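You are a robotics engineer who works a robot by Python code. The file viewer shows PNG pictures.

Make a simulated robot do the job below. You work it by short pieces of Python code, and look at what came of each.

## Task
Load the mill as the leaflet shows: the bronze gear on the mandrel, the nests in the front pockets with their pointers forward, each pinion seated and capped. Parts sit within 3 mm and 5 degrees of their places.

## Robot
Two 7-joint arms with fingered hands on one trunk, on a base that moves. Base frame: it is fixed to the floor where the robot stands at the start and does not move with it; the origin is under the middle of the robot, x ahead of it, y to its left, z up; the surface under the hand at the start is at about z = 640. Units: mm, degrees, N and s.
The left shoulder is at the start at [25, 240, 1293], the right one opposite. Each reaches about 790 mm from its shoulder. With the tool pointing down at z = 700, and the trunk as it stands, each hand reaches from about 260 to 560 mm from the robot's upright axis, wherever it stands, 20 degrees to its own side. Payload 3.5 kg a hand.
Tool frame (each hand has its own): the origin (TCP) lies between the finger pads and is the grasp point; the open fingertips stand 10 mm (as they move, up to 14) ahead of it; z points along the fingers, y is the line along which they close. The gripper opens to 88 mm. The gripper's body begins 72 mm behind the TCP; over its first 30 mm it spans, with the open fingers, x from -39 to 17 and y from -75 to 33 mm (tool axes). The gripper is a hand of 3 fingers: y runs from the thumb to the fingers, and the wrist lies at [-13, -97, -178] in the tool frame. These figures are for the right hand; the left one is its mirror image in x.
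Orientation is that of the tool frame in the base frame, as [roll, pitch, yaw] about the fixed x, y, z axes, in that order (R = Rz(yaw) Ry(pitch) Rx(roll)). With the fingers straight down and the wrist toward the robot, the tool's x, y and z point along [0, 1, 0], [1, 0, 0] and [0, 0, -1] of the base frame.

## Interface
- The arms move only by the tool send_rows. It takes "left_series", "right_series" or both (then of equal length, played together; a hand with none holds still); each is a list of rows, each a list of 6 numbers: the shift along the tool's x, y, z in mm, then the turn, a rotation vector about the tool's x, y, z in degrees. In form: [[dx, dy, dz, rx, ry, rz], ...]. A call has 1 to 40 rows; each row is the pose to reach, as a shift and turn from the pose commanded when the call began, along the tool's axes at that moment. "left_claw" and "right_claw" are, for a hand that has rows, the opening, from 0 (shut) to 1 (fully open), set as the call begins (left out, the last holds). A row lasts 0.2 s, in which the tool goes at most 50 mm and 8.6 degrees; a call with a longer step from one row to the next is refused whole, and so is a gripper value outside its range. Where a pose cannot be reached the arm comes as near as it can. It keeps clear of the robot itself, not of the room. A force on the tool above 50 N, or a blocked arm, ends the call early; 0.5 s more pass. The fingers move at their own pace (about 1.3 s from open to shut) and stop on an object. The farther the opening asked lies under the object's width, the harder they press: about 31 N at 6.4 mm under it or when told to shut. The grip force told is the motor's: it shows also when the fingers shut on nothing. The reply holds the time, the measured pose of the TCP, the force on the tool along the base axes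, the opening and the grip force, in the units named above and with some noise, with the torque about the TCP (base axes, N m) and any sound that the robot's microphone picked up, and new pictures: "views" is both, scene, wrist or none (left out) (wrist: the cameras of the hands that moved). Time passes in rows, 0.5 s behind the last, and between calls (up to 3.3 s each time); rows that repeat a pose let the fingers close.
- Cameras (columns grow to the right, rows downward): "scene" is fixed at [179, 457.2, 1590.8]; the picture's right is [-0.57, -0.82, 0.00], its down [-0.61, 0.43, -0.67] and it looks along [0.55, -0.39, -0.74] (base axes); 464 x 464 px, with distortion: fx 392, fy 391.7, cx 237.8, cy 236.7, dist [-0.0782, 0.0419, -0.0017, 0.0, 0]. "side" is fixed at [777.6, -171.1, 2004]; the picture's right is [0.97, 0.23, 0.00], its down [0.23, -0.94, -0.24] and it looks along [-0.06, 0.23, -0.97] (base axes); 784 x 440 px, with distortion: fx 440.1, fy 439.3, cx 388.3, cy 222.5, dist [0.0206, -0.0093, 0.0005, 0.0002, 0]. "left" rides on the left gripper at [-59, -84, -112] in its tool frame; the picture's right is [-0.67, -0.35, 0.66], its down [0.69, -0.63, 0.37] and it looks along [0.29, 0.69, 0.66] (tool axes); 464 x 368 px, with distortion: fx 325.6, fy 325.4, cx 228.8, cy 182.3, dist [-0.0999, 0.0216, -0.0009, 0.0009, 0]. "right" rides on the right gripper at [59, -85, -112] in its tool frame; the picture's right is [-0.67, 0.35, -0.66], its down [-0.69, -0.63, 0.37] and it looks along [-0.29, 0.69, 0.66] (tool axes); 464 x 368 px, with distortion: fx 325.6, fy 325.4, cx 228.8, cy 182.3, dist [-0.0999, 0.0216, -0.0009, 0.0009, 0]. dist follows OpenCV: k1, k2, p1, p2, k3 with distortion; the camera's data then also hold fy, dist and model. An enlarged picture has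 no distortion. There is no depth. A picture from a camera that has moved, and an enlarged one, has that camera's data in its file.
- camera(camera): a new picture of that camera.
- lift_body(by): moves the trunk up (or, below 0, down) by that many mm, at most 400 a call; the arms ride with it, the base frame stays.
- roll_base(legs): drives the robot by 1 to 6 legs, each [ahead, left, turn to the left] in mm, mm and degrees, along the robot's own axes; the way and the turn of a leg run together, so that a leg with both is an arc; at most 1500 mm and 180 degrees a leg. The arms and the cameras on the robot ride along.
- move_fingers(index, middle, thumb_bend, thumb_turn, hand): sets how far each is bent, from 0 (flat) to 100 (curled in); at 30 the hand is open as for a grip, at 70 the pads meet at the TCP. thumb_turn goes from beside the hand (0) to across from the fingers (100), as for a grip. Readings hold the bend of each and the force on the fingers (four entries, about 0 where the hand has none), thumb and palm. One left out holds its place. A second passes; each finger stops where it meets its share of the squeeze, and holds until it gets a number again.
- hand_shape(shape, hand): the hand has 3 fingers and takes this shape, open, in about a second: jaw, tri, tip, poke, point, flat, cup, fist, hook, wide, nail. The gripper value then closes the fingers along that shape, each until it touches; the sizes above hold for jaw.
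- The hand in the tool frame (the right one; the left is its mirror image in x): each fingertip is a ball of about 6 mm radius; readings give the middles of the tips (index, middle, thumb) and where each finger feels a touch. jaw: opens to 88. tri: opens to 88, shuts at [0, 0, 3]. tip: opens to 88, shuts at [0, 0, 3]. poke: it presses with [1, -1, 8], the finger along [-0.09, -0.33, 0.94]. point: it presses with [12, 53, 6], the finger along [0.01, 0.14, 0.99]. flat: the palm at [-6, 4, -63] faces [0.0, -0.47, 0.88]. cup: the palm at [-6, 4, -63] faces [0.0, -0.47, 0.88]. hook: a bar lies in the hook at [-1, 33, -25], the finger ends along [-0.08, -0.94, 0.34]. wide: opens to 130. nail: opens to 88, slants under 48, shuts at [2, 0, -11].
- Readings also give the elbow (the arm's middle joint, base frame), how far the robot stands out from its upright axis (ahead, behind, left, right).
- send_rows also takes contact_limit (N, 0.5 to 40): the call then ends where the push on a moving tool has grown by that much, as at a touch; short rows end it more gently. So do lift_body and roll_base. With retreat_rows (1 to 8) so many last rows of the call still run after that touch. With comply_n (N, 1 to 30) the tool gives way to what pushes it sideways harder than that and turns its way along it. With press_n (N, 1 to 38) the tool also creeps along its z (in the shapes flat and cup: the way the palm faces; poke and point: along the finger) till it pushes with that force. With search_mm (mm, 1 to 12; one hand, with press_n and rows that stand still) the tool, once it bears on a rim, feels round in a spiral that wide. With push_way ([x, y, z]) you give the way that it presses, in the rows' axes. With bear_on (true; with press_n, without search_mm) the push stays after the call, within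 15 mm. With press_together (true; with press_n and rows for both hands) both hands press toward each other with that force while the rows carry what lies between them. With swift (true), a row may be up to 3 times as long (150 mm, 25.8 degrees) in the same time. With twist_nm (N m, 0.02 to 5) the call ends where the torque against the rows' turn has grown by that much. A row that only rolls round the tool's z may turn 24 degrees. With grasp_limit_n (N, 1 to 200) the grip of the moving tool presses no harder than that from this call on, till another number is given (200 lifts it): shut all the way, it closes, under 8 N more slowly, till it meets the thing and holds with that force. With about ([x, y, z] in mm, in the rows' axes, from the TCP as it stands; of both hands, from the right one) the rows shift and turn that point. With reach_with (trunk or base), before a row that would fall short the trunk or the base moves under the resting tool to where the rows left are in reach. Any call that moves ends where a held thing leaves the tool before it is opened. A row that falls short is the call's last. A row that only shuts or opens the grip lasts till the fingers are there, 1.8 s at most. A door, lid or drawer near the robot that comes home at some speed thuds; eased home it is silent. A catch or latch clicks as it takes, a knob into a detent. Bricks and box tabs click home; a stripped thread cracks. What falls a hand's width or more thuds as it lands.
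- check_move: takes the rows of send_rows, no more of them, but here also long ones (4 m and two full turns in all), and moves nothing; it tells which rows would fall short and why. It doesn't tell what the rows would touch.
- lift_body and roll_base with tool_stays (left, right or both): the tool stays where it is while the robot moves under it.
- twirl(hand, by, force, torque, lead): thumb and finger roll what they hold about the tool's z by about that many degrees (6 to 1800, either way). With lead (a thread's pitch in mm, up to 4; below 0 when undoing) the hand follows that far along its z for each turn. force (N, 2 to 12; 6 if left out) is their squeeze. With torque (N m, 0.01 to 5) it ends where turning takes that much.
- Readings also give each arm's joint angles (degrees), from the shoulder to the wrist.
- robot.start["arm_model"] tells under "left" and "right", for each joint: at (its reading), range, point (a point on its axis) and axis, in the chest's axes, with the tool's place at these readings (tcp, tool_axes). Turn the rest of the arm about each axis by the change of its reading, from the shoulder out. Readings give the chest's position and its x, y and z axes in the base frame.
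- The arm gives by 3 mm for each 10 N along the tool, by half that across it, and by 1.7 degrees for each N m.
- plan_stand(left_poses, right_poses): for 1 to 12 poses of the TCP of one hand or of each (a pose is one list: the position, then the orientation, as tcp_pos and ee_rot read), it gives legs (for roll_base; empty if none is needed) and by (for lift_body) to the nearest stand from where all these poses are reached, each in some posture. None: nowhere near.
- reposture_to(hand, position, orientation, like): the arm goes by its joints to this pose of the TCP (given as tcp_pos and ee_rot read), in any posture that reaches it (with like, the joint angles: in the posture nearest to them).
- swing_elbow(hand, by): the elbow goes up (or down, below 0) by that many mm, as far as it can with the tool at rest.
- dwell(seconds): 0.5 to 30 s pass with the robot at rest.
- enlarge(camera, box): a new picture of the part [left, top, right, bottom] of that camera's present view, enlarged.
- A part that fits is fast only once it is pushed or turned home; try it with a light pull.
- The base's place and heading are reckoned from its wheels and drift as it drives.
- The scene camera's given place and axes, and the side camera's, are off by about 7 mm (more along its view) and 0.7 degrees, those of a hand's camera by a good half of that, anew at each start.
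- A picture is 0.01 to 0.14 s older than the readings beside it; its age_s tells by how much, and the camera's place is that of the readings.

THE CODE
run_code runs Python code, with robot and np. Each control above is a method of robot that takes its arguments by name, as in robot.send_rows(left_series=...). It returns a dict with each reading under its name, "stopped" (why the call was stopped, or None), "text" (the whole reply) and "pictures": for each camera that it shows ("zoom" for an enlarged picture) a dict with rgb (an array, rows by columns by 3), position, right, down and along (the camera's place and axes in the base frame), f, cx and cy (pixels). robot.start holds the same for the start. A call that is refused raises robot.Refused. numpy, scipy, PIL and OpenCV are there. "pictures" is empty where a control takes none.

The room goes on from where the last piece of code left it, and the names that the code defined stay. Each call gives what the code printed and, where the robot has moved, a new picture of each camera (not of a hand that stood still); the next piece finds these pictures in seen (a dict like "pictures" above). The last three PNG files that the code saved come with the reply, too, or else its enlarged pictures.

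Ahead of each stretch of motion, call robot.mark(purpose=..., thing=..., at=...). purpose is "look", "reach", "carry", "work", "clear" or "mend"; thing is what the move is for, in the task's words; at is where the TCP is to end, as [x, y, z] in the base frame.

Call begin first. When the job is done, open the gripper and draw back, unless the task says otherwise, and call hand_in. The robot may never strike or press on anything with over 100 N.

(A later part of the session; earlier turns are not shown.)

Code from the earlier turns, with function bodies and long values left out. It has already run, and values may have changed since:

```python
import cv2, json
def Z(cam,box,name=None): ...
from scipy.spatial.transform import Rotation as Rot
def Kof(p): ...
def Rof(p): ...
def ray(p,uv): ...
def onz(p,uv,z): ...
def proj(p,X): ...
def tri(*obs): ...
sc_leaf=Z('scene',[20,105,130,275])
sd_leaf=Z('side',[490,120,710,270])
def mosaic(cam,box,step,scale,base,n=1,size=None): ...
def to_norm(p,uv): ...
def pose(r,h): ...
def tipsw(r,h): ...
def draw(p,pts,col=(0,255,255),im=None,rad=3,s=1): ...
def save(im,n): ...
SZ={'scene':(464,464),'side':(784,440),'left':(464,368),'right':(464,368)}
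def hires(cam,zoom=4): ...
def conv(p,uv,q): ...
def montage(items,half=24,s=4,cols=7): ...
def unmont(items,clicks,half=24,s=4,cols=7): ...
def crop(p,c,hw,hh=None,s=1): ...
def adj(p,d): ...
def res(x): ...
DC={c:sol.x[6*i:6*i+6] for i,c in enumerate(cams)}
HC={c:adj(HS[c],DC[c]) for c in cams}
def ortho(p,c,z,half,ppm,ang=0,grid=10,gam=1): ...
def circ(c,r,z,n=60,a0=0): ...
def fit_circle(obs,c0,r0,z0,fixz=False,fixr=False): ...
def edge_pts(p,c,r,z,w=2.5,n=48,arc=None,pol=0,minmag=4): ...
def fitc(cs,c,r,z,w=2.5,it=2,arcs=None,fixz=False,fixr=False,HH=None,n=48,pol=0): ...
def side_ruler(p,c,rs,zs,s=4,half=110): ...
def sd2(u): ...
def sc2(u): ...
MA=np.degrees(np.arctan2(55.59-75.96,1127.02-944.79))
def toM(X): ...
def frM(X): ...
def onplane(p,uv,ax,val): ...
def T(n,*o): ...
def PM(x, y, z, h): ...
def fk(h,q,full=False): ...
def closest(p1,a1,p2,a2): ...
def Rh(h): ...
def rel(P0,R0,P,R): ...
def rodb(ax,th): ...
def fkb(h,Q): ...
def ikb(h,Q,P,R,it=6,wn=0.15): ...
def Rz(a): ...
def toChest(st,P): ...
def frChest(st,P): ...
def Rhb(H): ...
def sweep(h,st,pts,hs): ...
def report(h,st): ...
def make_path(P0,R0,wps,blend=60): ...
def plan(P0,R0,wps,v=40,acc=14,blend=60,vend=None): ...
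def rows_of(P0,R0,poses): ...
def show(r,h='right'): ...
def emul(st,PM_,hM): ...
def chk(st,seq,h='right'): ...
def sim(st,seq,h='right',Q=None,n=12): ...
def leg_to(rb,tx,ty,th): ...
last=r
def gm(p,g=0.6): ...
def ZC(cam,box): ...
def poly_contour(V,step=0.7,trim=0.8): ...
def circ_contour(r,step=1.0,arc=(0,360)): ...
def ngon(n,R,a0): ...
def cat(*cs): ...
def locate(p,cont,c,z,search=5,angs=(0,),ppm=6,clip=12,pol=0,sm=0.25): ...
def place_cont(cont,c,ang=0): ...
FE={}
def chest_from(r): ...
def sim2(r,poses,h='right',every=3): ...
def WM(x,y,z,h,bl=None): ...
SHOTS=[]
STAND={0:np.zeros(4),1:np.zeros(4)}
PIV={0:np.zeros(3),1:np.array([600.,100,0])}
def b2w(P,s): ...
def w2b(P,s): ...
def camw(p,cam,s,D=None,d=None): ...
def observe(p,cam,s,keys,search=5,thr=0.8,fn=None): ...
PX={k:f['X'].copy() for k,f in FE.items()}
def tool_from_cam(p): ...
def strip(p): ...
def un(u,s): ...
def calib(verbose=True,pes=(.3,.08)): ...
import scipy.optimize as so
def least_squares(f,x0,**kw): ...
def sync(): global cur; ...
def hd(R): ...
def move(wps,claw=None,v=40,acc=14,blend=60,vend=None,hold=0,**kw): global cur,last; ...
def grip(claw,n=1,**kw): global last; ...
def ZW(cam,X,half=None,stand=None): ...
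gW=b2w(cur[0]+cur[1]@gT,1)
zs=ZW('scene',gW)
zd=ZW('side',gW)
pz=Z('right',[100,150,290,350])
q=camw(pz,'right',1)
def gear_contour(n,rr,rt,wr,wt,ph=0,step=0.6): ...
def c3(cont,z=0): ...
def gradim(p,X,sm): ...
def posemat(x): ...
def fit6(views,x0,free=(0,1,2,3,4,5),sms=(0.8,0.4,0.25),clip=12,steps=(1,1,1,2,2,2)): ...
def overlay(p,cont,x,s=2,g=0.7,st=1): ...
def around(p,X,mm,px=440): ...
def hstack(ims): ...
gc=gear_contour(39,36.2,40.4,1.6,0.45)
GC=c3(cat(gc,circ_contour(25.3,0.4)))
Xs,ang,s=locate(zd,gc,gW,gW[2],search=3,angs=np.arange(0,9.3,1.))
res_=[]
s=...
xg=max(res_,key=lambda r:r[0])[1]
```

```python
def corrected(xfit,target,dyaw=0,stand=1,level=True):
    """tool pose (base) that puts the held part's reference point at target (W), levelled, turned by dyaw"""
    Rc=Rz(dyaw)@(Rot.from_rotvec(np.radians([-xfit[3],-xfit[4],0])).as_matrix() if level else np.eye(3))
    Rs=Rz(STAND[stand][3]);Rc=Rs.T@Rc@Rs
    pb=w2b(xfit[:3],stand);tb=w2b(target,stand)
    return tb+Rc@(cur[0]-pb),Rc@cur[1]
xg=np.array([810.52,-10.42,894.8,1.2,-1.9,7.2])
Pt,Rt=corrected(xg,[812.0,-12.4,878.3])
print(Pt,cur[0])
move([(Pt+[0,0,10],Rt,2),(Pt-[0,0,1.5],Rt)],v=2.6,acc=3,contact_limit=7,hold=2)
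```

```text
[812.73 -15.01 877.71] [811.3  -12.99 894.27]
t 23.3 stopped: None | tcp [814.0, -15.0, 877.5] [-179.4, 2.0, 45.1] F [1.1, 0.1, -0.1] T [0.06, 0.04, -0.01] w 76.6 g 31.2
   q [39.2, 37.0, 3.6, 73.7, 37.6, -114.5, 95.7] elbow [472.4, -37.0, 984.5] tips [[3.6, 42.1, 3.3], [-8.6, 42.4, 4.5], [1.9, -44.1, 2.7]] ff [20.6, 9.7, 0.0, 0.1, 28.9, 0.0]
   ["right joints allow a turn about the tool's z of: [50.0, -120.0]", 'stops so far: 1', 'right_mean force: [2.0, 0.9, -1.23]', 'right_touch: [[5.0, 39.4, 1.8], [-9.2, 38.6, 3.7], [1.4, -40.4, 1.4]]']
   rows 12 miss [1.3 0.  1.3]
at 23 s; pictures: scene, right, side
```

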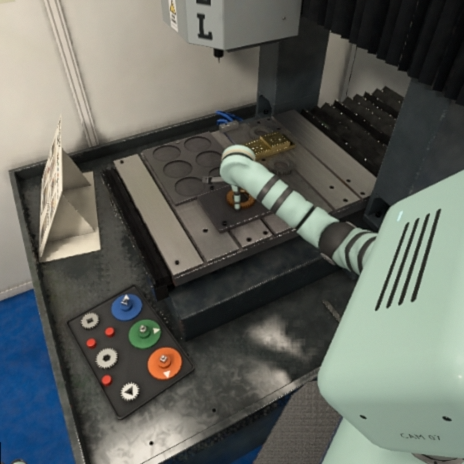

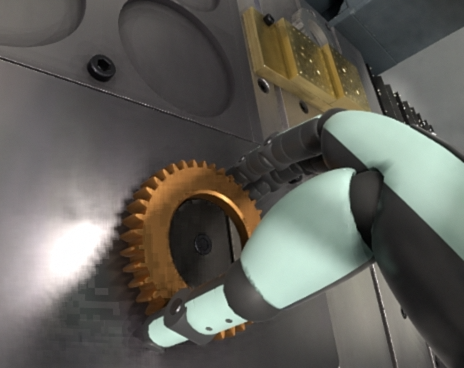

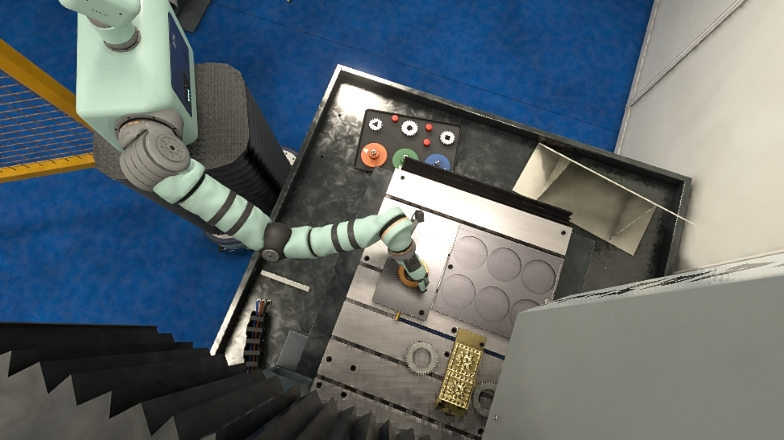

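```python
sync();print(cur[0])
g0=np.array([812,-12.4,878.5])
zs=ZW('scene',g0);zd=ZW('side',g0);pz=Z('right',[100,150,290,350]);q=camw(pz,'right',1)
for t in (0,2):
  for an in (5.5,7.3,9):
    x,s=fit6([(zs,GC),(zd,GC),(q,GC)],[*g0,t,-t,an]);print(x,s)
save(hstack([overlay(around(p,x[:3],55,600),GC,x,1,st=3) for p in (zs,zd)]),'a.png');save(overlay(q,GC,x,2.5,st=3),'b.png')
```

```text
[813.2  -15.66 877.63]
[811.97 -12.04 878.22  -0.05  -0.4    5.16] [0.74 0.89 0.85]
[811.97 -12.03 878.22  -0.04  -0.41   5.15] [0.74 0.9  0.85]
[811.98 -12.03 878.22  -0.01  -0.43  14.39] [0.74 0.89 0.85]
[811.87 -11.84 877.5    3.45   0.75   5.21] [0.7  0.9  0.74]
[811.87 -11.83 877.5    3.47   0.87   5.18] [0.7  0.9  0.74]
[811.87 -11.83 877.51   3.42   0.88   5.2 ] [0.7  0.9  0.74]
at 23 s; pictures: a.png, b.png
```

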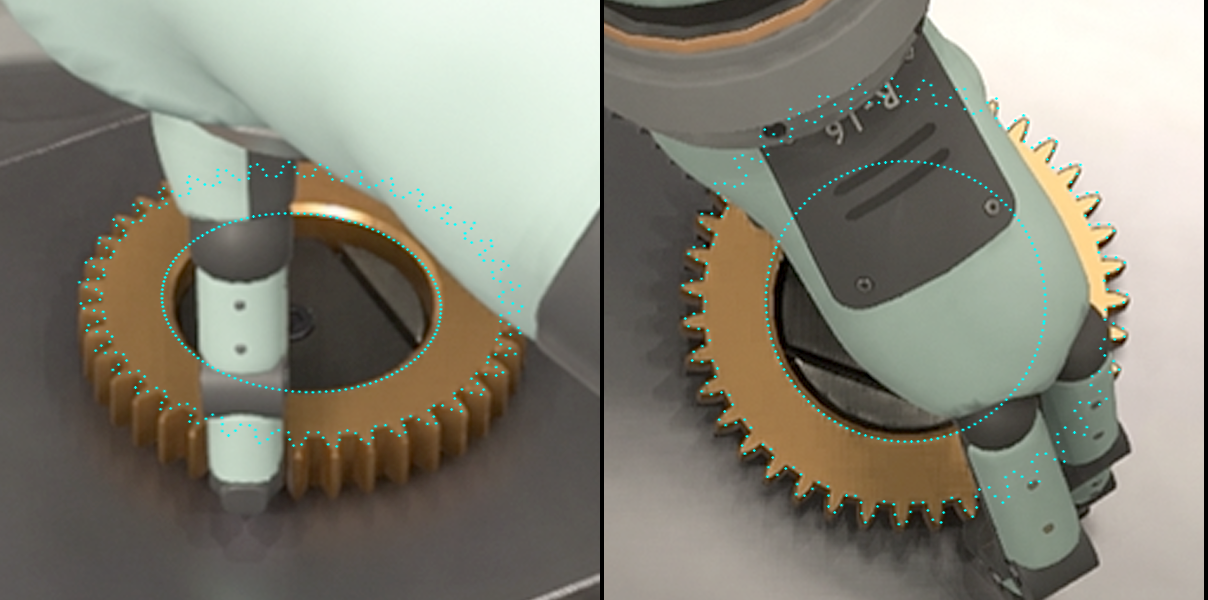

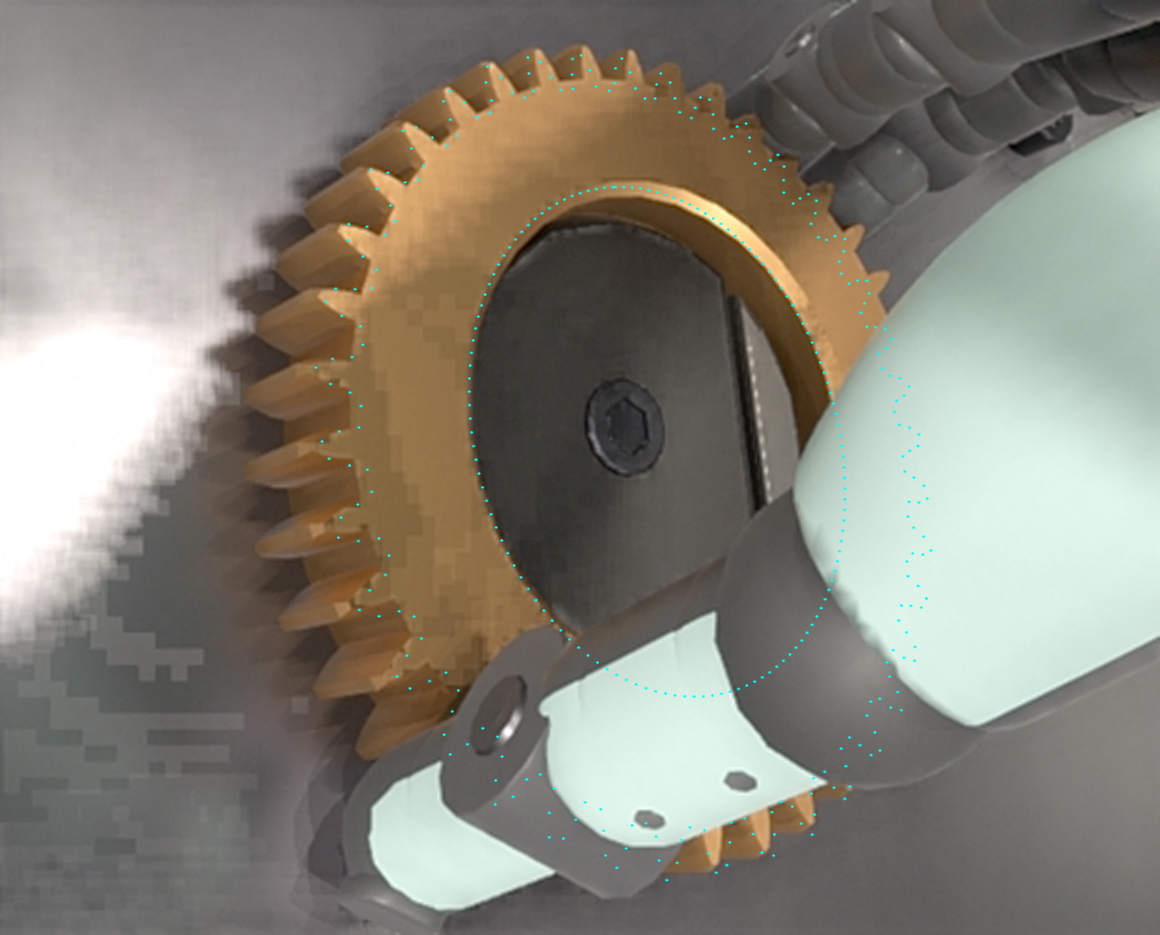

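```python
def emul(st,PM_,hM):
    X,Y,th=st[:3]; rb=last['robot x, y, heading']
    p=(np.array(PM_,float)-[X,Y,0])@Rz(th)
    return Rz(rb[2])@p+[rb[0],rb[1],0],Rh(hM-th+rb[2])
def chk(st,seq,pre=[]):
    P0,R0=cur; rows=[rel(P0,R0,*p) for p in pre]+[rel(P0,R0,*emul(st,p,hh)) for p,hh in seq]
    return robot.check_move(right_series=rows)['text'].split('\nright fingertips')[0]
def relpose(p,h): return emul((0,0,0),p,h)
carry=[(cur[0]+[0,0,60],cur[1]),relpose((330,-400,1000),-20)]
SEQ=dict(
orange=[((600,480,900),-30),((561,431,720),-10),((561,431,668),-10),((575,460,800),-15),((650,440,905),-30),((900,280,930),-60),((1114,180,910),-90),((1114,180,878),-90),((1114,180,935),-90),((800,350,935),-60)],
blue=[((760,440,930),-90),((767,475,800),-140),((767,465,668),-150),((767,475,800),-140),((770,460,900),-110),((880,300,930),-80),((1022,180,910),-44),((1022,180,878),-44),((1022,180,935),-44),((750,380,935),-30)],
green=[((660,450,920),-10),((664,455,750),20),((664,448,668),20),((664,465,800),10),((680,450,900),-20),((820,280,930),-90),((930,180,910),-148),((930,180,878),-148),((930,180,935),-148),((750,400,935),-90)],
sq=[((700,470,920),-60),((768,569,720),-60),((768,569,658),-60),((750,540,760),-60),((690,450,900),-60),((900,280,935),-70),((1114,180,900),-70)],
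c2=[((680,470,920),-60),((699,583,720),-60),((699,583,660),-60),((690,540,760),-60),((680,450,900),-60),((900,280,935),-70),((1114,180,915),-70)],
tri=[((600,470,920),-90),((529,534,720),-100),((529,534,658),-100),((540,520,760),-100),((650,450,900),-80),((900,280,935),-70),((1022,180,900),-70)])
for st in [(930,957,-40),(900,950,-35),(880,935,-25)]:
    print(st)
    for k,s in SEQ.items(): print('  ',k,chk(st,s,carry))
```

```text
(930, 957, -40)
   orange every row is in reach
   blue right hand would fall short: row 3, 4, 7, 9, 10, 11, 12 (row 3: joint 1, 4 at its end (1 is at the shoulder); short by 123.0 mm and 21.0 degrees; another posture of the arm reaches the last pose; with reach_with the robot looks for a place from which the rows are in reach)
   green every row is in reach
   sq right hand would fall short: row 3 (row 3: joint 1, 4 at its end (1 is at the shoulder); short by 181.0 mm and 0.0 degrees; another posture of the arm reaches the last pose; with reach_with the robot looks for a place from which the rows are in reach)
   c2 right hand would fall short: row 3 (row 3: joint 1, 4 at its end (1 is at the shoulder); short by 195.0 mm and 0.0 degrees; another posture of the arm reaches the last pose; with reach_with the robot looks for a place from which the rows are in reach)
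   tri right hand would fall short: row 3 (row 3: joint 1, 4 at its end (1 is at the shoulder); short by 297.0 mm and 27.0 degrees; another posture of the arm reaches the last pose; with reach_with the robot looks for a place from which the rows are in reach)
(900, 950, -35)
   orange right hand would fall short: row 3 (row 3: joint 1, 4 at its end (1 is at the shoulder); short by 302.0 mm and 21.0 degrees; another posture of the arm reaches the last pose; with reach_with the robot looks for a place from which the rows are in reach)
   blue right hand would fall short: row 3, 4, 5, 6, 7 (row 3: joint 1, 4 at its end (1 is at the shoulder); short by 161.0 mm and 29.0 degrees; another posture of the arm reaches the last pose; with reach_with the robot looks for a place from which the rows are in reach)
   green every row is in reach
   sq right hand would fall short: row 3, 4, 5, 6, 7 (row 3: joint 1, 4 at its end (1 is at the shoulder); short by 222.0 mm and 4.0 degrees; another posture of the arm reaches the last pose; with reach_with the robot looks for a place from which the rows are in reach)
   c2 right hand would fall short: row 3, 4, 5, 6, 7 (row 3: joint 1, 4 at its end (1 is at the shoulder); short by 241.0 mm and 4.0 degrees; another posture of the arm reaches the last pose; with reach_with the robot looks for a place from which the rows are in reach)
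   tri right hand would fall short: row 3, 4, 5, 6 (row 3: joint 1, 4 at its end (1 is at the shoulder); short by 320.0 mm and 32.0 degrees; another posture of the arm reaches the last pose; with reach_with the robot looks for a place from which the rows are in reach)
(880, 935, -25)
   orange right hand would fall short: row 3, 4 (row 3: joint 1, 4 at its end (1 is at the shoulder); short by 398.0 mm and 14.0 degrees; another posture of the arm reaches the last pose; with reach_with the robot looks for a place from which the rows are in reach)
   blue right hand would fall short: row 3, 4, 5, 6, 7, 8 (row 3: joint 1, 4 at its end (1 is at the shoulder); short by 236.0 mm and 40.0 degrees; another posture of the arm reaches the last pose; with reach_with the robot looks for a place from which the rows are in reach)
   green right hand would fall short: row 3, 12 (row 3: joint 1, 4 at its end (1 is at the shoulder); short by 324.0 mm and 32.0 degrees; another posture of the arm reaches the last pose; with reach_with the robot looks for a place from which the rows are in reach)
   sq right hand would fall short: row 3, 4, 5, 6, 7, 8 (row 3: joint 1, 4 at its end (1 is at the shoulder); short by 299.0 mm and 14.0 degrees; another posture of the arm reaches the last pose; with reach_with the robot looks for a place from which the rows are in reach)
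   c2 right hand would fall short: row 3, 4, 5, 6, 7, 8 (row 3: joint 1, 4 at its end (1 is at the shoulder); short by 318.0 mm and 14.0 degrees; another posture of the arm reaches the last pose; with reach_with the robot looks for a place from which the rows are in reach)
   tri right hand would fall short: row 3, 4, 5, 6, 7, 8 (row 3: joint 1, 4 at its end (1 is at the shoulder); short by 397.0 mm and 43.0 degrees; another posture of the arm reaches the last pose; with reach_with the robot looks for a place from which the rows are in reach)
at 23 s; pictures: scene, side
```

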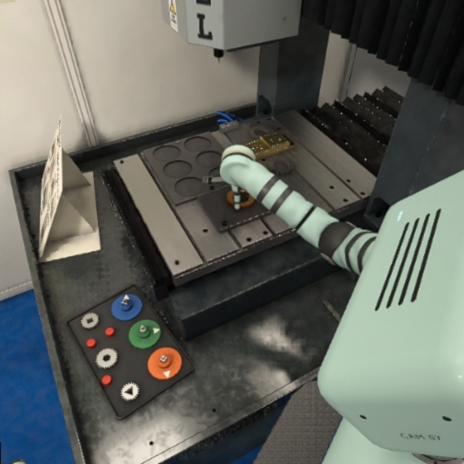

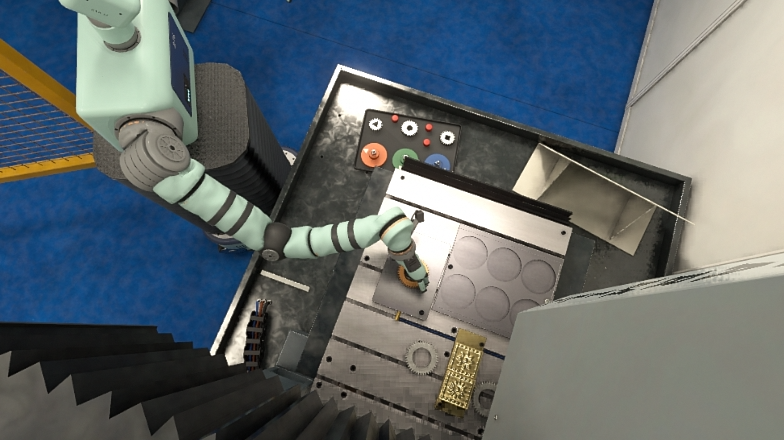

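```python
carry=[(cur[0]+[0,0,60],cur[1]),relpose((400,-450,980),-30)]
via=[((850,280,950),-60),((680,380,940),-50)]
SEQ=dict(
orange=via+[((590,440,860),-30),((561,431,720),-15),((561,431,668),-15),((570,450,800),-20),((620,420,905),-35),((850,260,930),-65),((1114,180,910),-95),((1114,180,878),-95),((1114,180,935),-95),((850,280,935),-60)],
blue=via+[((660,470,880),-70),((720,480,770),-120),((767,465,700),-140),((767,465,668),-140),((767,470,700),-140),((720,480,770),-120),((660,470,880),-70),((680,380,920),-50),((850,260,930),-40),((1022,180,910),-34),((1022,180,878),-34),((1022,180,935),-34),((850,280,935),-30)],
green=via+[((640,460,880),-10),((664,455,750),20),((664,448,668),20),((655,465,800),10),((640,440,900),-20),((780,270,930),-90),((930,180,910),-148),((930,180,878),-148),((930,180,935),-148),((750,300,935),-90),((660,400,935),-60)],
sq=via+[((650,470,880),-50),((710,540,760),-50),((768,569,690),-50),((768,569,658),-50),((768,569,690),-50),((710,540,760),-50),((650,470,880),-50),((680,380,930),-50),((850,260,935),-70),((1114,180,900),-80)],
c2=via+[((640,470,880),-50),((680,560,740),-50),((699,583,660),-50),((680,560,740),-50),((640,470,880),-50),((680,380,930),-50),((850,260,935),-70),((1114,180,915),-70)],
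tri=via+[((580,470,880),-70),((529,534,720),-100),((529,534,658),-100),((540,520,760),-100),((600,440,900),-80),((850,260,935),-70),((1022,180,900),-70)])
for st in [(930,957,-40),(950,960,-45),(910,950,-35)]:
    print(st)
    for k,s in SEQ.items(): print('  ',k,chk(st,s,carry))
```

```text
(930, 957, -40)
   orange every row is in reach
   blue every row is in reach
   green every row is in reach
   sq every row is in reach
   c2 every row is in reach
   tri every row is in reach
(950, 960, -45)
   orange every row is in reach
   blue every row is in reach
   green every row is in reach
   sq every row is in reach
   c2 every row is in reach
   tri every row is in reach
(910, 950, -35)
   orange every row is in reach
   blue every row is in reach
   green every row is in reach
   sq every row is in reach
   c2 every row is in reach
   tri every row is in reach
at 23 s; pictures: scene, side
```

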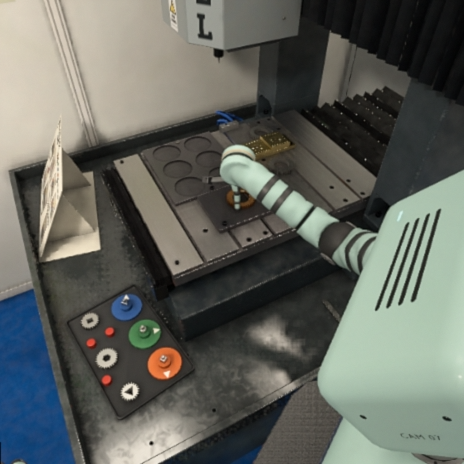

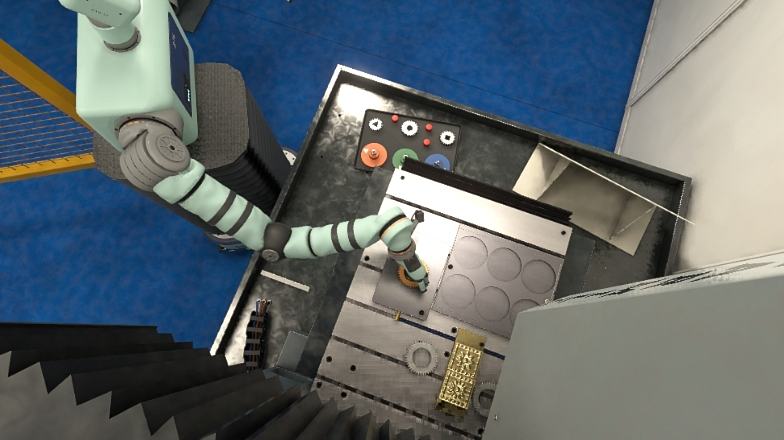

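```python
robot.mark(purpose='work',thing='bronze gear',at=[813,-15,876])
last=robot.send_rows(right_series=[[0,0,0,0,0,0]]*3,press_n=6);show(last)
cur=pose(last,'right')
cp=relpose((360,-500,965),-45)
robot.mark(purpose='clear',thing='bronze gear',at=[round(v) for v in cp[0]])
grip(1.0,n=1)
cur=pose(last,'right')
move([(cur[0]+[0,0,65],Rh(hd(cur[1])),45),cp],v=36,acc=12)
# drive clearance
def arcs(p,goals):
    out=[];legs=[]
    for g in goals:
        leg=leg_to(p,*g);legs.append(leg);t=np.radians(leg[2])
        for s in np.linspace(0,1,25):
            a=t*s;M=np.array([[np.sin(a),-(1-np.cos(a))],[1-np.cos(a),np.sin(a)]])/t if abs(t)>1e-4 else np.eye(2)*s
            d=Rz(p[2])[:2,:2]@M@leg[:2];out.append((p[0]+d[0],p[1]+d[1],p[2]+np.degrees(a)))
        p=g
    return out,legs
def boxclear(ps,hx,hy,cx,cy):
    e=np.linspace(-1,1,40);B=np.vstack([np.c_[e*hx,0*e+s*hy] for s in(1,-1)]+[np.c_[0*e+s*hx,e*hy] for s in(1,-1)]);o=[]
    for x,y,t in ps:
        Q=B@Rz(t)[:2,:2].T+[x,y];dx=cx-Q[:,0];dy=Q[:,1]-cy
        o.append(np.where((dx>0)&(dy>0),np.hypot(dx,dy),np.maximum(dx,dy)).min())
    return np.round(o[::3])
ps,legs=arcs((77.3,253,28.5),[(20,760,-5),(330,1040,-40),(930,960,-40)]);print(legs);print(boxclear(ps,230,205,378,640));print(boxclear(ps,165,160,338,681))
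```

```text
t 24.1 stopped: None | tcp [813.4, -14.7, 876.9] [-179.5, 2.2, 44.9] F [3.3, 0.3, 2.5] T [0.09, 0.13, -0.03] w 76.7 g 30.9
   q [39.4, 37.0, 3.5, 73.3, 37.5, -114.3, 95.7] elbow [473.3, -34.6, 986.0] tips [[3.6, 42.1, 3.3], [-9.6, 42.4, 4.1], [1.3, -44.9, 3.1]] ff [21.6, 10.0, 0.1, 0.0, 29.1, 0.0]
   ["right joints allow a turn about the tool's z of: [50.0, -120.0]", 'stops so far: 1', 'right_mean force: [2.11, 0.34, 1.0]', 'right_touch: [[4.2, 40.2, 2.1], [-8.5, 38.3, 4.1], [0.9, -41.0, -0.4]]']
t 26.9 stopped: None | tcp [814.1, -14.4, 878.1] [-179.4, 2.2, 44.9] F [-0.5, -0.6, 0.8] T [-0.01, 0.02, 0.02] w 87.2 g 0.1
   q [39.6, 36.9, 3.6, 73.2, 37.5, -114.5, 95.7] elbow [475.2, -32.4, 986.8] tips [[5.1, 48.9, 3.7], [-8.3, 50.1, 4.3], [-0.6, -49.4, 1.4]] ff [0.0, 0.0, 0.0, 0.0, 0.1, 0.1]
   ["right joints allow a turn about the tool's z of: [50.0, -120.0]", 'stops so far: 1', 'right_mean force: [0.34, 0.09, -0.83]']
t 29.4 stopped: None | tcp [624.0, -84.7, 963.0] [179.8, 0.3, 67.1] F [-0.3, -1.6, 0.8] T [0.03, 0.0, 0.01] w 87.1 g 0.0
   q [11.4, 31.2, 36.3, 128.7, 75.4, -148.6, 84.6] elbow [348.0, -96.4, 920.1] tips [[5.1, 48.9, 3.7], [-8.3, 50.1, 4.3], [-0.6, -49.4, 1.4]] ff [0.1, 0.0, 0.1, 0.0, 0.0, 0.1]
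   ["right joints allow a turn about the tool's z of: [10.0, -140.0]", 'stops so far: 1']
   rows 10 miss [-2.6  0.4 -2. ]
[[47.8253837038745, 515.3541459483251, -33.5], [182.06896008834303, 383.2492284065249, -35.0], [np.float64(511.04967464631005), np.float64(324.3890103624054), 0]]
[  1.  30.  56.  80. 100. 117. 130. 138. 137. 127. 113. 100.  89.  80.  74.  77.  90.  92.  82.  72.  62.  52.  42.  32.  22.]
[ 39.  68.  93. 114. 133. 147. 158. 162. 159. 147. 130. 115. 102.  92.  93. 104. 123. 127. 117. 107.  97.  87.  77.  67.  57.]
at 29 s; pictures: scene, right, side
```

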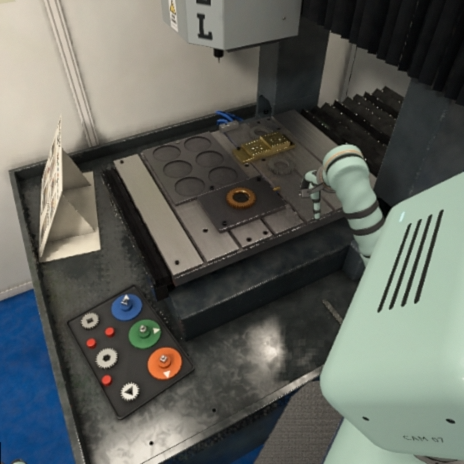

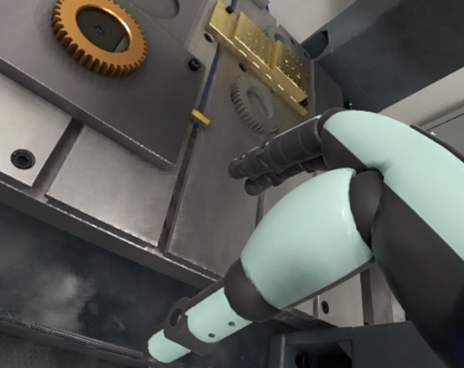

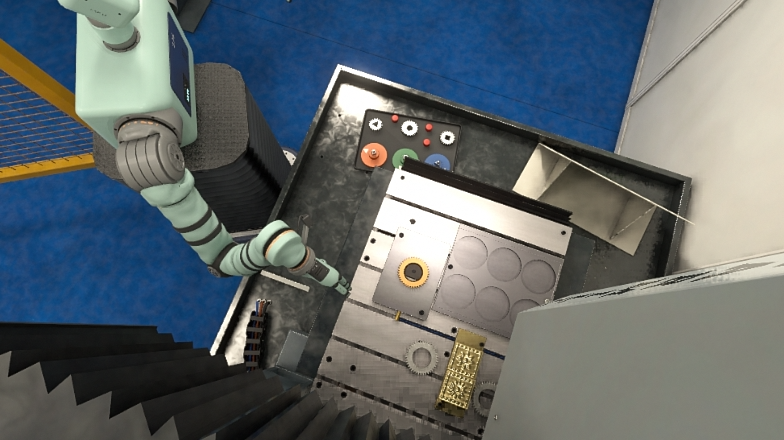

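```python
zs=ZW('scene',g0);zd=ZW('side',g0)
Xs,ang,s=locate(zd,gc,g0,878,search=2,angs=np.arange(0,9.3,1.))
x,s=fit6([(zs,GC),(zd,GC)],[*Xs,0,0,ang],sms=(0.4,0.25));print('gear',x,s)
GEARFIN=x.copy()
FE['gm']=dict(X=x[:3].copy(),cont=cat(gear_contour(39,36.2,40.4,1.6,0.45,x[5]),circ_contour(25.3,0.4)));PX['gm']=x[:3].copy()
def addobs(p,cam,s,keys,pk=None,search=3,thr=0.8):
    im=observe(p,cam,s,keys,search,thr);SHOTS[-1]['pk']=pk;return im
def raw(z): return dict(z['raw'],rgb=z['rgb'])
addobs(raw(zs),'scene',0,['gm']);addobs(raw(zd),'side',0,['gm'])
p1=Z('right',[20,0,180,127]);i1=addobs(p1,'right',1,['gm'],'carry')
p2=Z('right',[0,100,150,219]);i2=addobs(p2,'right',1,['E'],'carry')
p3=Z('right',[250,240,400,359]);i3=addobs(p3,'right',1,['G'],'carry')
save(hstack([i1,i2,i3]),'a.png')
rb=last['robot x, y, heading']
def goalB(x,y,t,s):
    p=w2b(frM([x,y,0]),s);return (p[0],p[1],t+MA-STAND[s][3])
ps,legs=arcs(rb,[goalB(20,760,-5,1),goalB(300,1040,-40,1)]);print(legs)
robot.mark(purpose='reach',thing='orange nest',at=[605,366,668])
last=robot.roll_base(legs=legs);print(last['text'])
```

```text
gear [811.76 -12.06 877.99  -0.02  -0.     7.44] [1.1  1.87]
   scene gm [ 0.03 -0.11] 1.18
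   side gm [0. 0.] 2.09
   right gm [0.86 0.11] 1.38
   right E [0.64 0.07] 2.27
   right G [-0.86  2.36] 0.1
[[49.52340497334392, 515.4720584737241, -33.74366558479032], [153.91689792538367, 371.58826244985653, -35.0]]
time_s: 35.0
left_tcp_pos: [872.6, 923.8, 997.4]
left_ee_rot: [-180.0, 0.4, 45.9]
left_wrist_force: [0.5, -0.1, 0.2]
left_ft_torque: [-0.04, -0.02, -0.01]
left_grip_width: 87.6
left_gripper_force: 0.1
left_shape: jaw
left_bend: [30.0, 30.0, 30.0, 97.0]
left_finger forces: [0.1, 0.0, 0.0, 0.0, 0.0, 0.0]
left_fingertips: [[-4.9, 48.5, 1.2], [8.8, 49.7, 2.8], [0.1, -49.8, 0.3]]
left_joint angles: [38.7, 82.5, -26.2, 144.1, 86.4, -98.5, 99.8]
left_elbow: [895.0, 1276.3, 1148.6]
right_tcp_pos: [325.9, 405.4, 962.9]
right_ee_rot: [179.6, 0.0, 1.0]
right_wrist_force: [0.3, 1.2, -0.2]
right_ft_torque: [0.01, 0.03, 0.0]
right_grip_width: 87.1
right_gripper_force: 0.0
right_shape: jaw
right_bend: [31.0, 30.0, 30.0, 97.0]
right_finger forces: [0.0, 0.1, 0.1, 0.0, 0.0, 0.0]
right_fingertips: [[5.1, 48.9, 3.7], [-8.3, 50.1, 4.3], [-0.6, -49.4, 1.4]]
right_joint angles: [11.3, 31.1, 36.4, 129.0, 75.0, -148.1, 84.3]
right_elbow: [201.0, 651.1, 920.6]
trunk travel left (down, up): [-246.0, 209.0]
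robot x, y, heading: [415.9, 1013.7, -44.3]
stands out: [456.0, 247.0, 587.0, 554.0]
chest position: [420.6, 1008.8, 1169.6]
chest axes: [[0.7116, -0.6926, -0.1182], [0.6974, 0.7167, -0.0008], [0.0852, -0.0818, 0.993]]
stops so far: 1
at 35 s; pictures: scene, right, left, side, a.png
```

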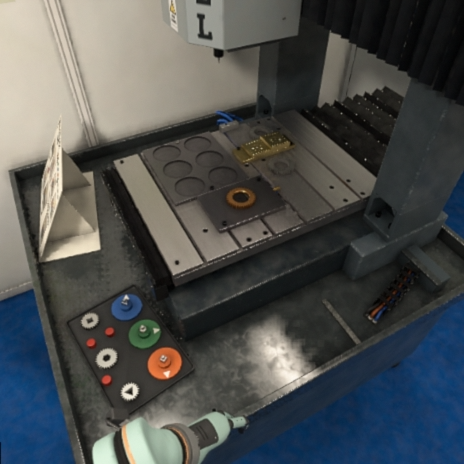

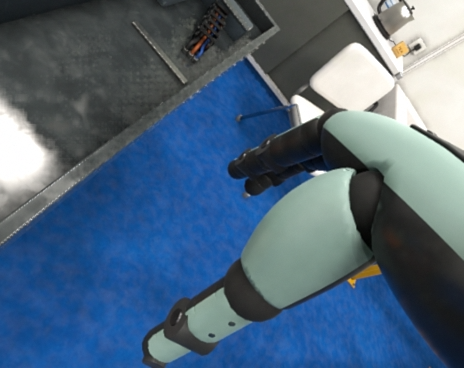

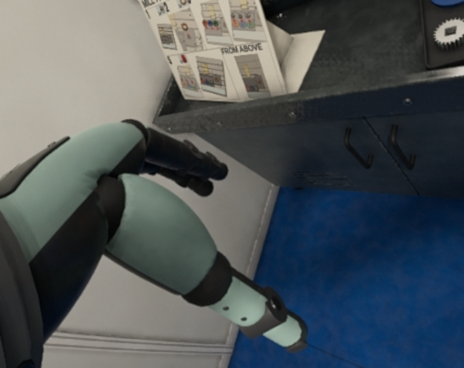

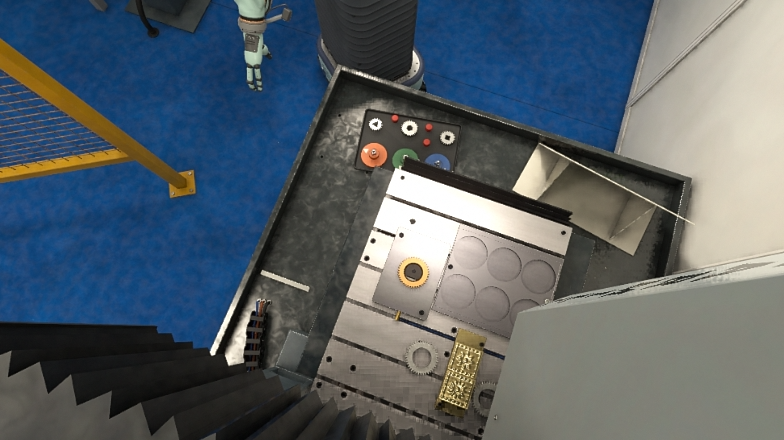

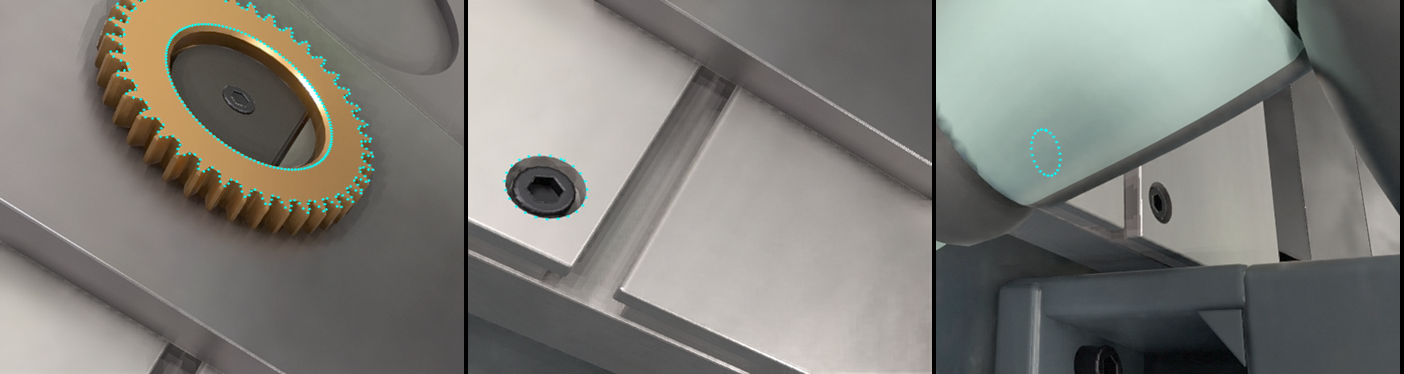

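```python
def multi(cam,box,zoom=6,n=1):
    Wc,Hc=SZ[cam];bw,bh=Wc/zoom,Hc/zoom;ps=[]
    xs=np.linspace(box[0],max(box[0],box[2]-bw),max(1,int(np.ceil((box[2]-box[0]-bw)/(bw*0.9)))+1));ys=np.linspace(box[1],max(box[1],box[3]-bh),max(1,int(np.ceil((box[3]-box[1]-bh)/(bh*0.9)))+1))
    for x0 in xs:
        for y0 in ys:
            for _ in range(n): ps.append(Z(cam,[x0,y0,x0+bw,y0+bh]))
    f=max(p['f'] for p in ps)
    x0=min(-p['cx']/p['f'] for p in ps);x1=max((p['rgb'].shape[1]-p['cx'])/p['f'] for p in ps);y0=min(-p['cy']/p['f'] for p in ps);y1=max((p['rgb'].shape[0]-p['cy'])/p['f'] for p in ps)
    P=strip(ps[0]);P.update(f=f,cx=-x0*f,cy=-y0*f);Wm,Hm=int((x1-x0)*f),int((y1-y0)*f)
    acc=np.zeros((Hm,Wm,3),np.float32);wt=np.zeros((Hm,Wm),np.float32)
    for p in ps:
        M=(Kof(P)@np.linalg.inv(Kof(p)))[:2];h_,w_=p['rgb'].shape[:2]
        w=np.minimum.outer(np.minimum(np.arange(h_),np.arange(h_)[::-1]),np.minimum(np.arange(w_),np.arange(w_)[::-1])).astype(np.float32)
        wm=cv2.warpAffine(np.clip(w-1,0,30),M,(Wm,Hm));acc+=cv2.warpAffine(p['rgb'].astype(np.float32),M,(Wm,Hm),flags=cv2.INTER_CUBIC)*wm[...,None];wt+=wm
    P['rgb']=np.clip(acc/np.maximum(wt,1e-6)[...,None],0,255).astype(np.uint8);return P
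LF=multi('left',[135,0,290,110]);print(LF['rgb'].shape)
save(cv2.resize(LF['rgb'],None,fx=1.4,fy=1.4,interpolation=cv2.INTER_CUBIC),'a.png')
CB=multi('left',[250,0,464,220],zoom=3);save(cv2.resize(gm(CB,0.5),None,fx=1.5,fy=1.5,interpolation=cv2.INTER_CUBIC),'b.png')
```

```text
(688, 958, 3)
at 35 s; pictures: a.png, b.png
```

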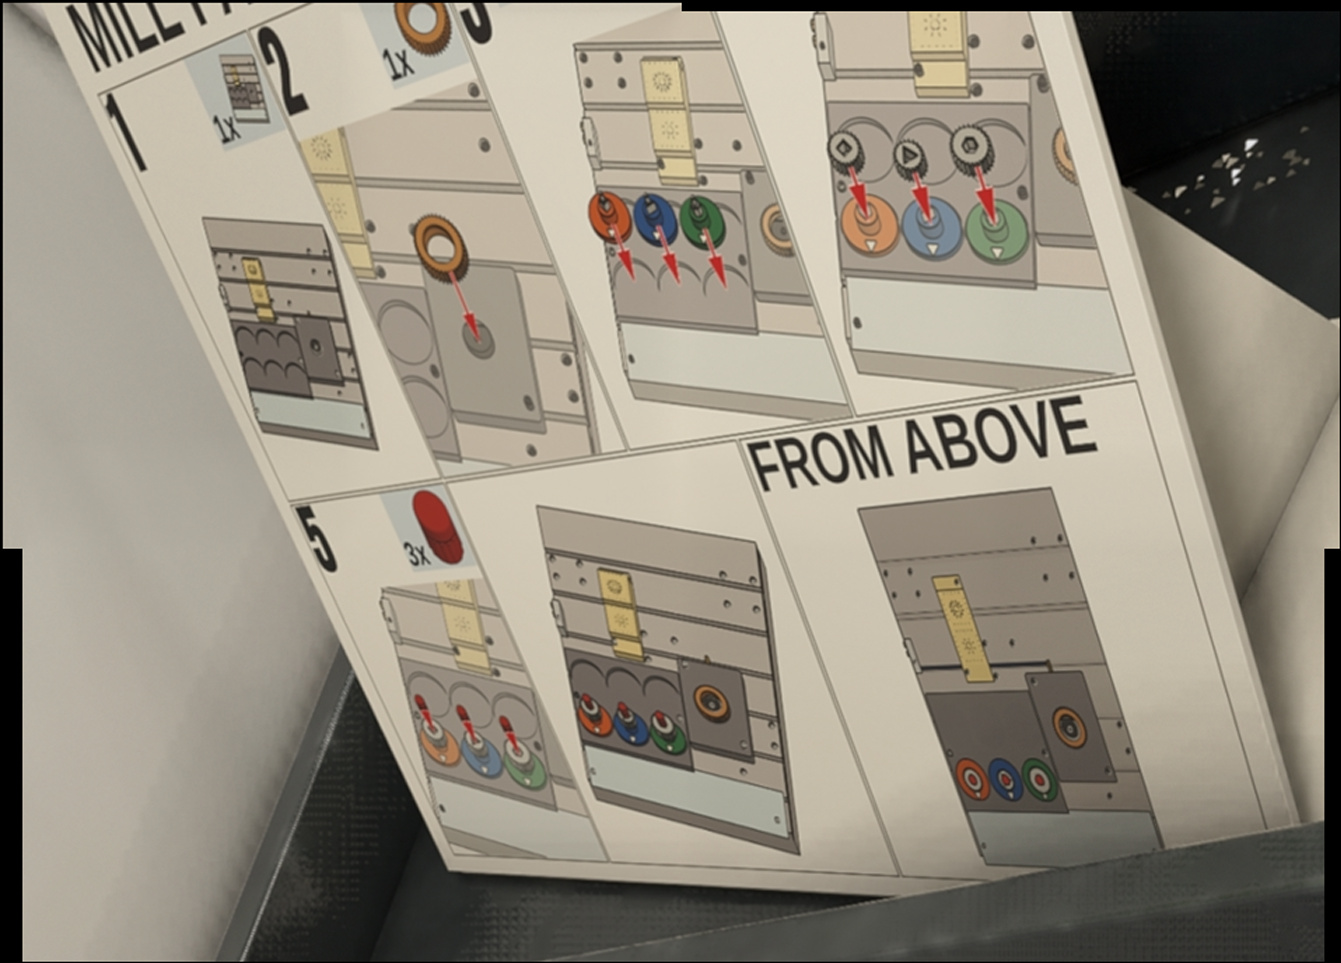

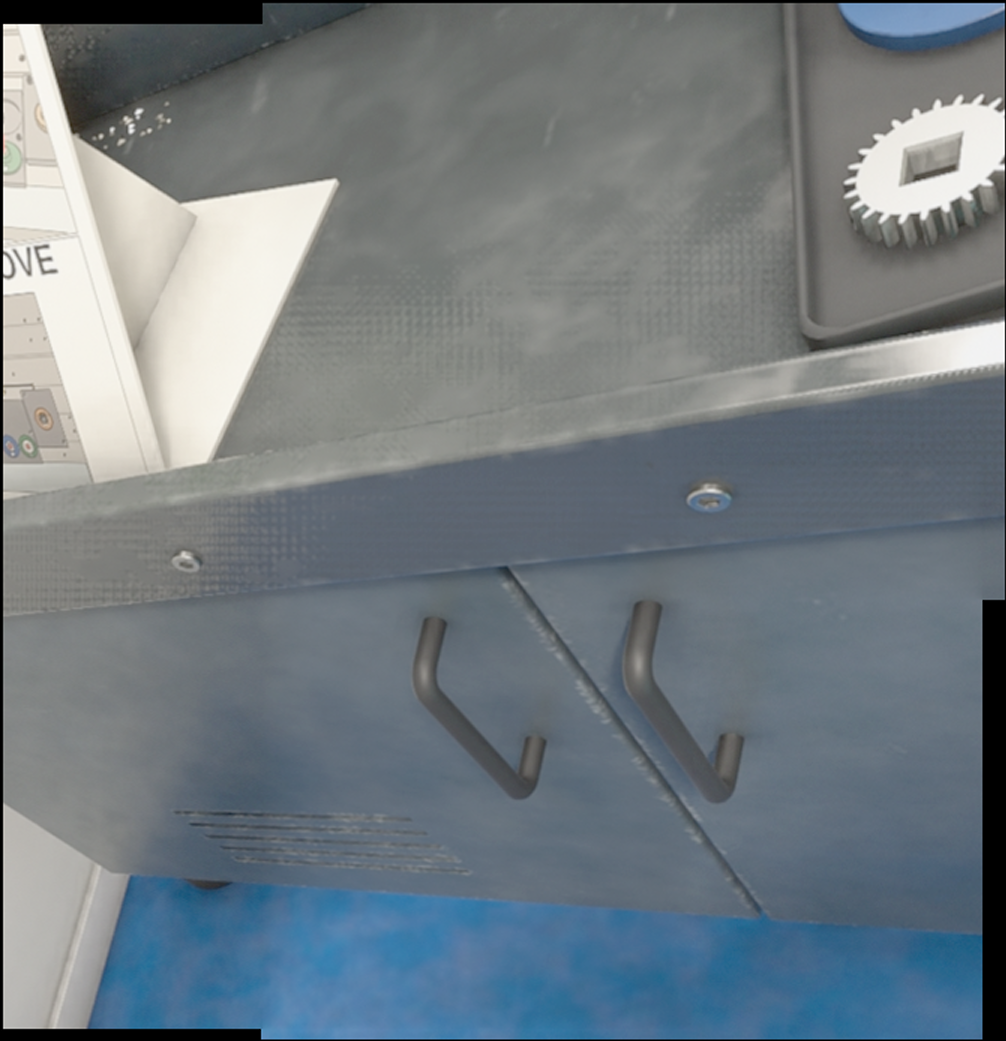

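```python
STAND[2]=STAND[1].copy();PIV[2]=PIV[1].copy()
q=camw(CB,'left',2)
X,an,s=locate(q,FE['fs']['cont'],FE['fs']['X'],FE['fs']['X'][2],search=20,angs=np.arange(-4,4.1,2));print('square seen at',X,an,s,'true',FE['fs']['X'])
print('rim outer',[toM(onz(q,un(u,1.5),690)) for u in ((0,528),(500,455),(1000,372))])
print('rim outer (scene)',[toM(onz(*sc2(u),690)) for u in ((24,427),(165,1080))])
for z in (40,70): print('cab bottom',z,[toM(onz(q,un(u,1.5),z)) for u in ((113,872),(762,917))])
print('door gap on x=932',[onplane(q,un(u,1.5),0,932) for u in ((507,568),(762,917))])
for y in (645,655): print('handle roots',y,[onplane(q,un(u,1.5),1,y) for u in ((647,604),(732,735),(433,620),(536,738))])
xh=onplane(q,un((647,604),1.5),1,650)[0];print('handle front',[onplane(q,un(u,1.5),0,xh) for u in ((632,682),(715,798))])
print('wall',[toM(onz(q,un(u,1.5),0)) for u in ((133,876),(92,1026))])
rb=last['robot x, y, heading'];print('robot M',toM(b2w([rb[0],rb[1],0],2)),rb[2]-MA+STAND[2][3])
```

```text
square seen at [832.57 461.05 658.85] 5.5 1.0088774067631028 true [828.   481.33 658.85]
rim outer [array([1135.78,  726.27,  690.  ]), array([889.03, 719.52, 690.  ]), array([743.47, 712.05, 690.  ])]
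rim outer (scene) [array([1524.44,  679.31,  690.  ]), array([493.3 , 687.84, 690.  ])]
cab bottom 40 [array([1537.14,  696.29,   40.  ]), array([959.74, 673.07,  40.  ])]
cab bottom 70 [array([1512.47,  705.45,   70.  ]), array([951.15, 682.88,  70.  ])]
door gap on x=932 [array([932.  , 701.21, 581.04]), array([932.  , 704.74, 136.89])]
handle roots 645 [array([925.23, 645.  , 444.54]), array([924.28, 645.  , 287.4 ]), array([1042.9 ,  645.  ,  436.51]), array([1041.53,  645.  ,  276.6 ])]
handle roots 655 [array([918.02, 655.  , 462.23]), array([917.11, 655.  , 309.23]), array([1032.6 ,  655.  ,  454.42]), array([1031.27,  655.  ,  298.72])]
handle front [array([921.62, 690.95, 448.44]), array([921.62, 689.97, 299.5 ])]
wall [array([1543.28,  685.84,    0.  ]), array([1536.02,  847.05,    0.  ])]
robot M [ 296.56 1054.59   -0.74] -37.656334415209685
at 35 s; pictures: none, as the robot has not moved
```

```python
LB,e=tri((adj(sc_leaf,DC['scene']),(287,394)),(adj(sd_leaf,DC['side']),(137,207)));print(LB,e)
sqc=np.mean([un(u,1.5) for u in ((903,148),(963,131),(961,166),(900,187))],0)
print(onz(q,sqc,658.85),onz(q,un((338,181),1.5),LB[2]))
sync();zd=Z('side',[195,5,325,78]);zs=Z('scene',[170,387,247,464])
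save(cv2.resize(gm(zd),None,fx=2,fy=2,interpolation=cv2.INTER_CUBIC),'a.png');save(cv2.resize(gm(zs),None,fx=2,fy=2,interpolation=cv2.INTER_CUBIC),'b.png')
```

```text
[1071.93  357.93  640.13] [0.22 0.22]
[843.02 507.87 658.85] [1090.27  392.38  640.13]
at 35 s; pictures: a.png, b.png
```

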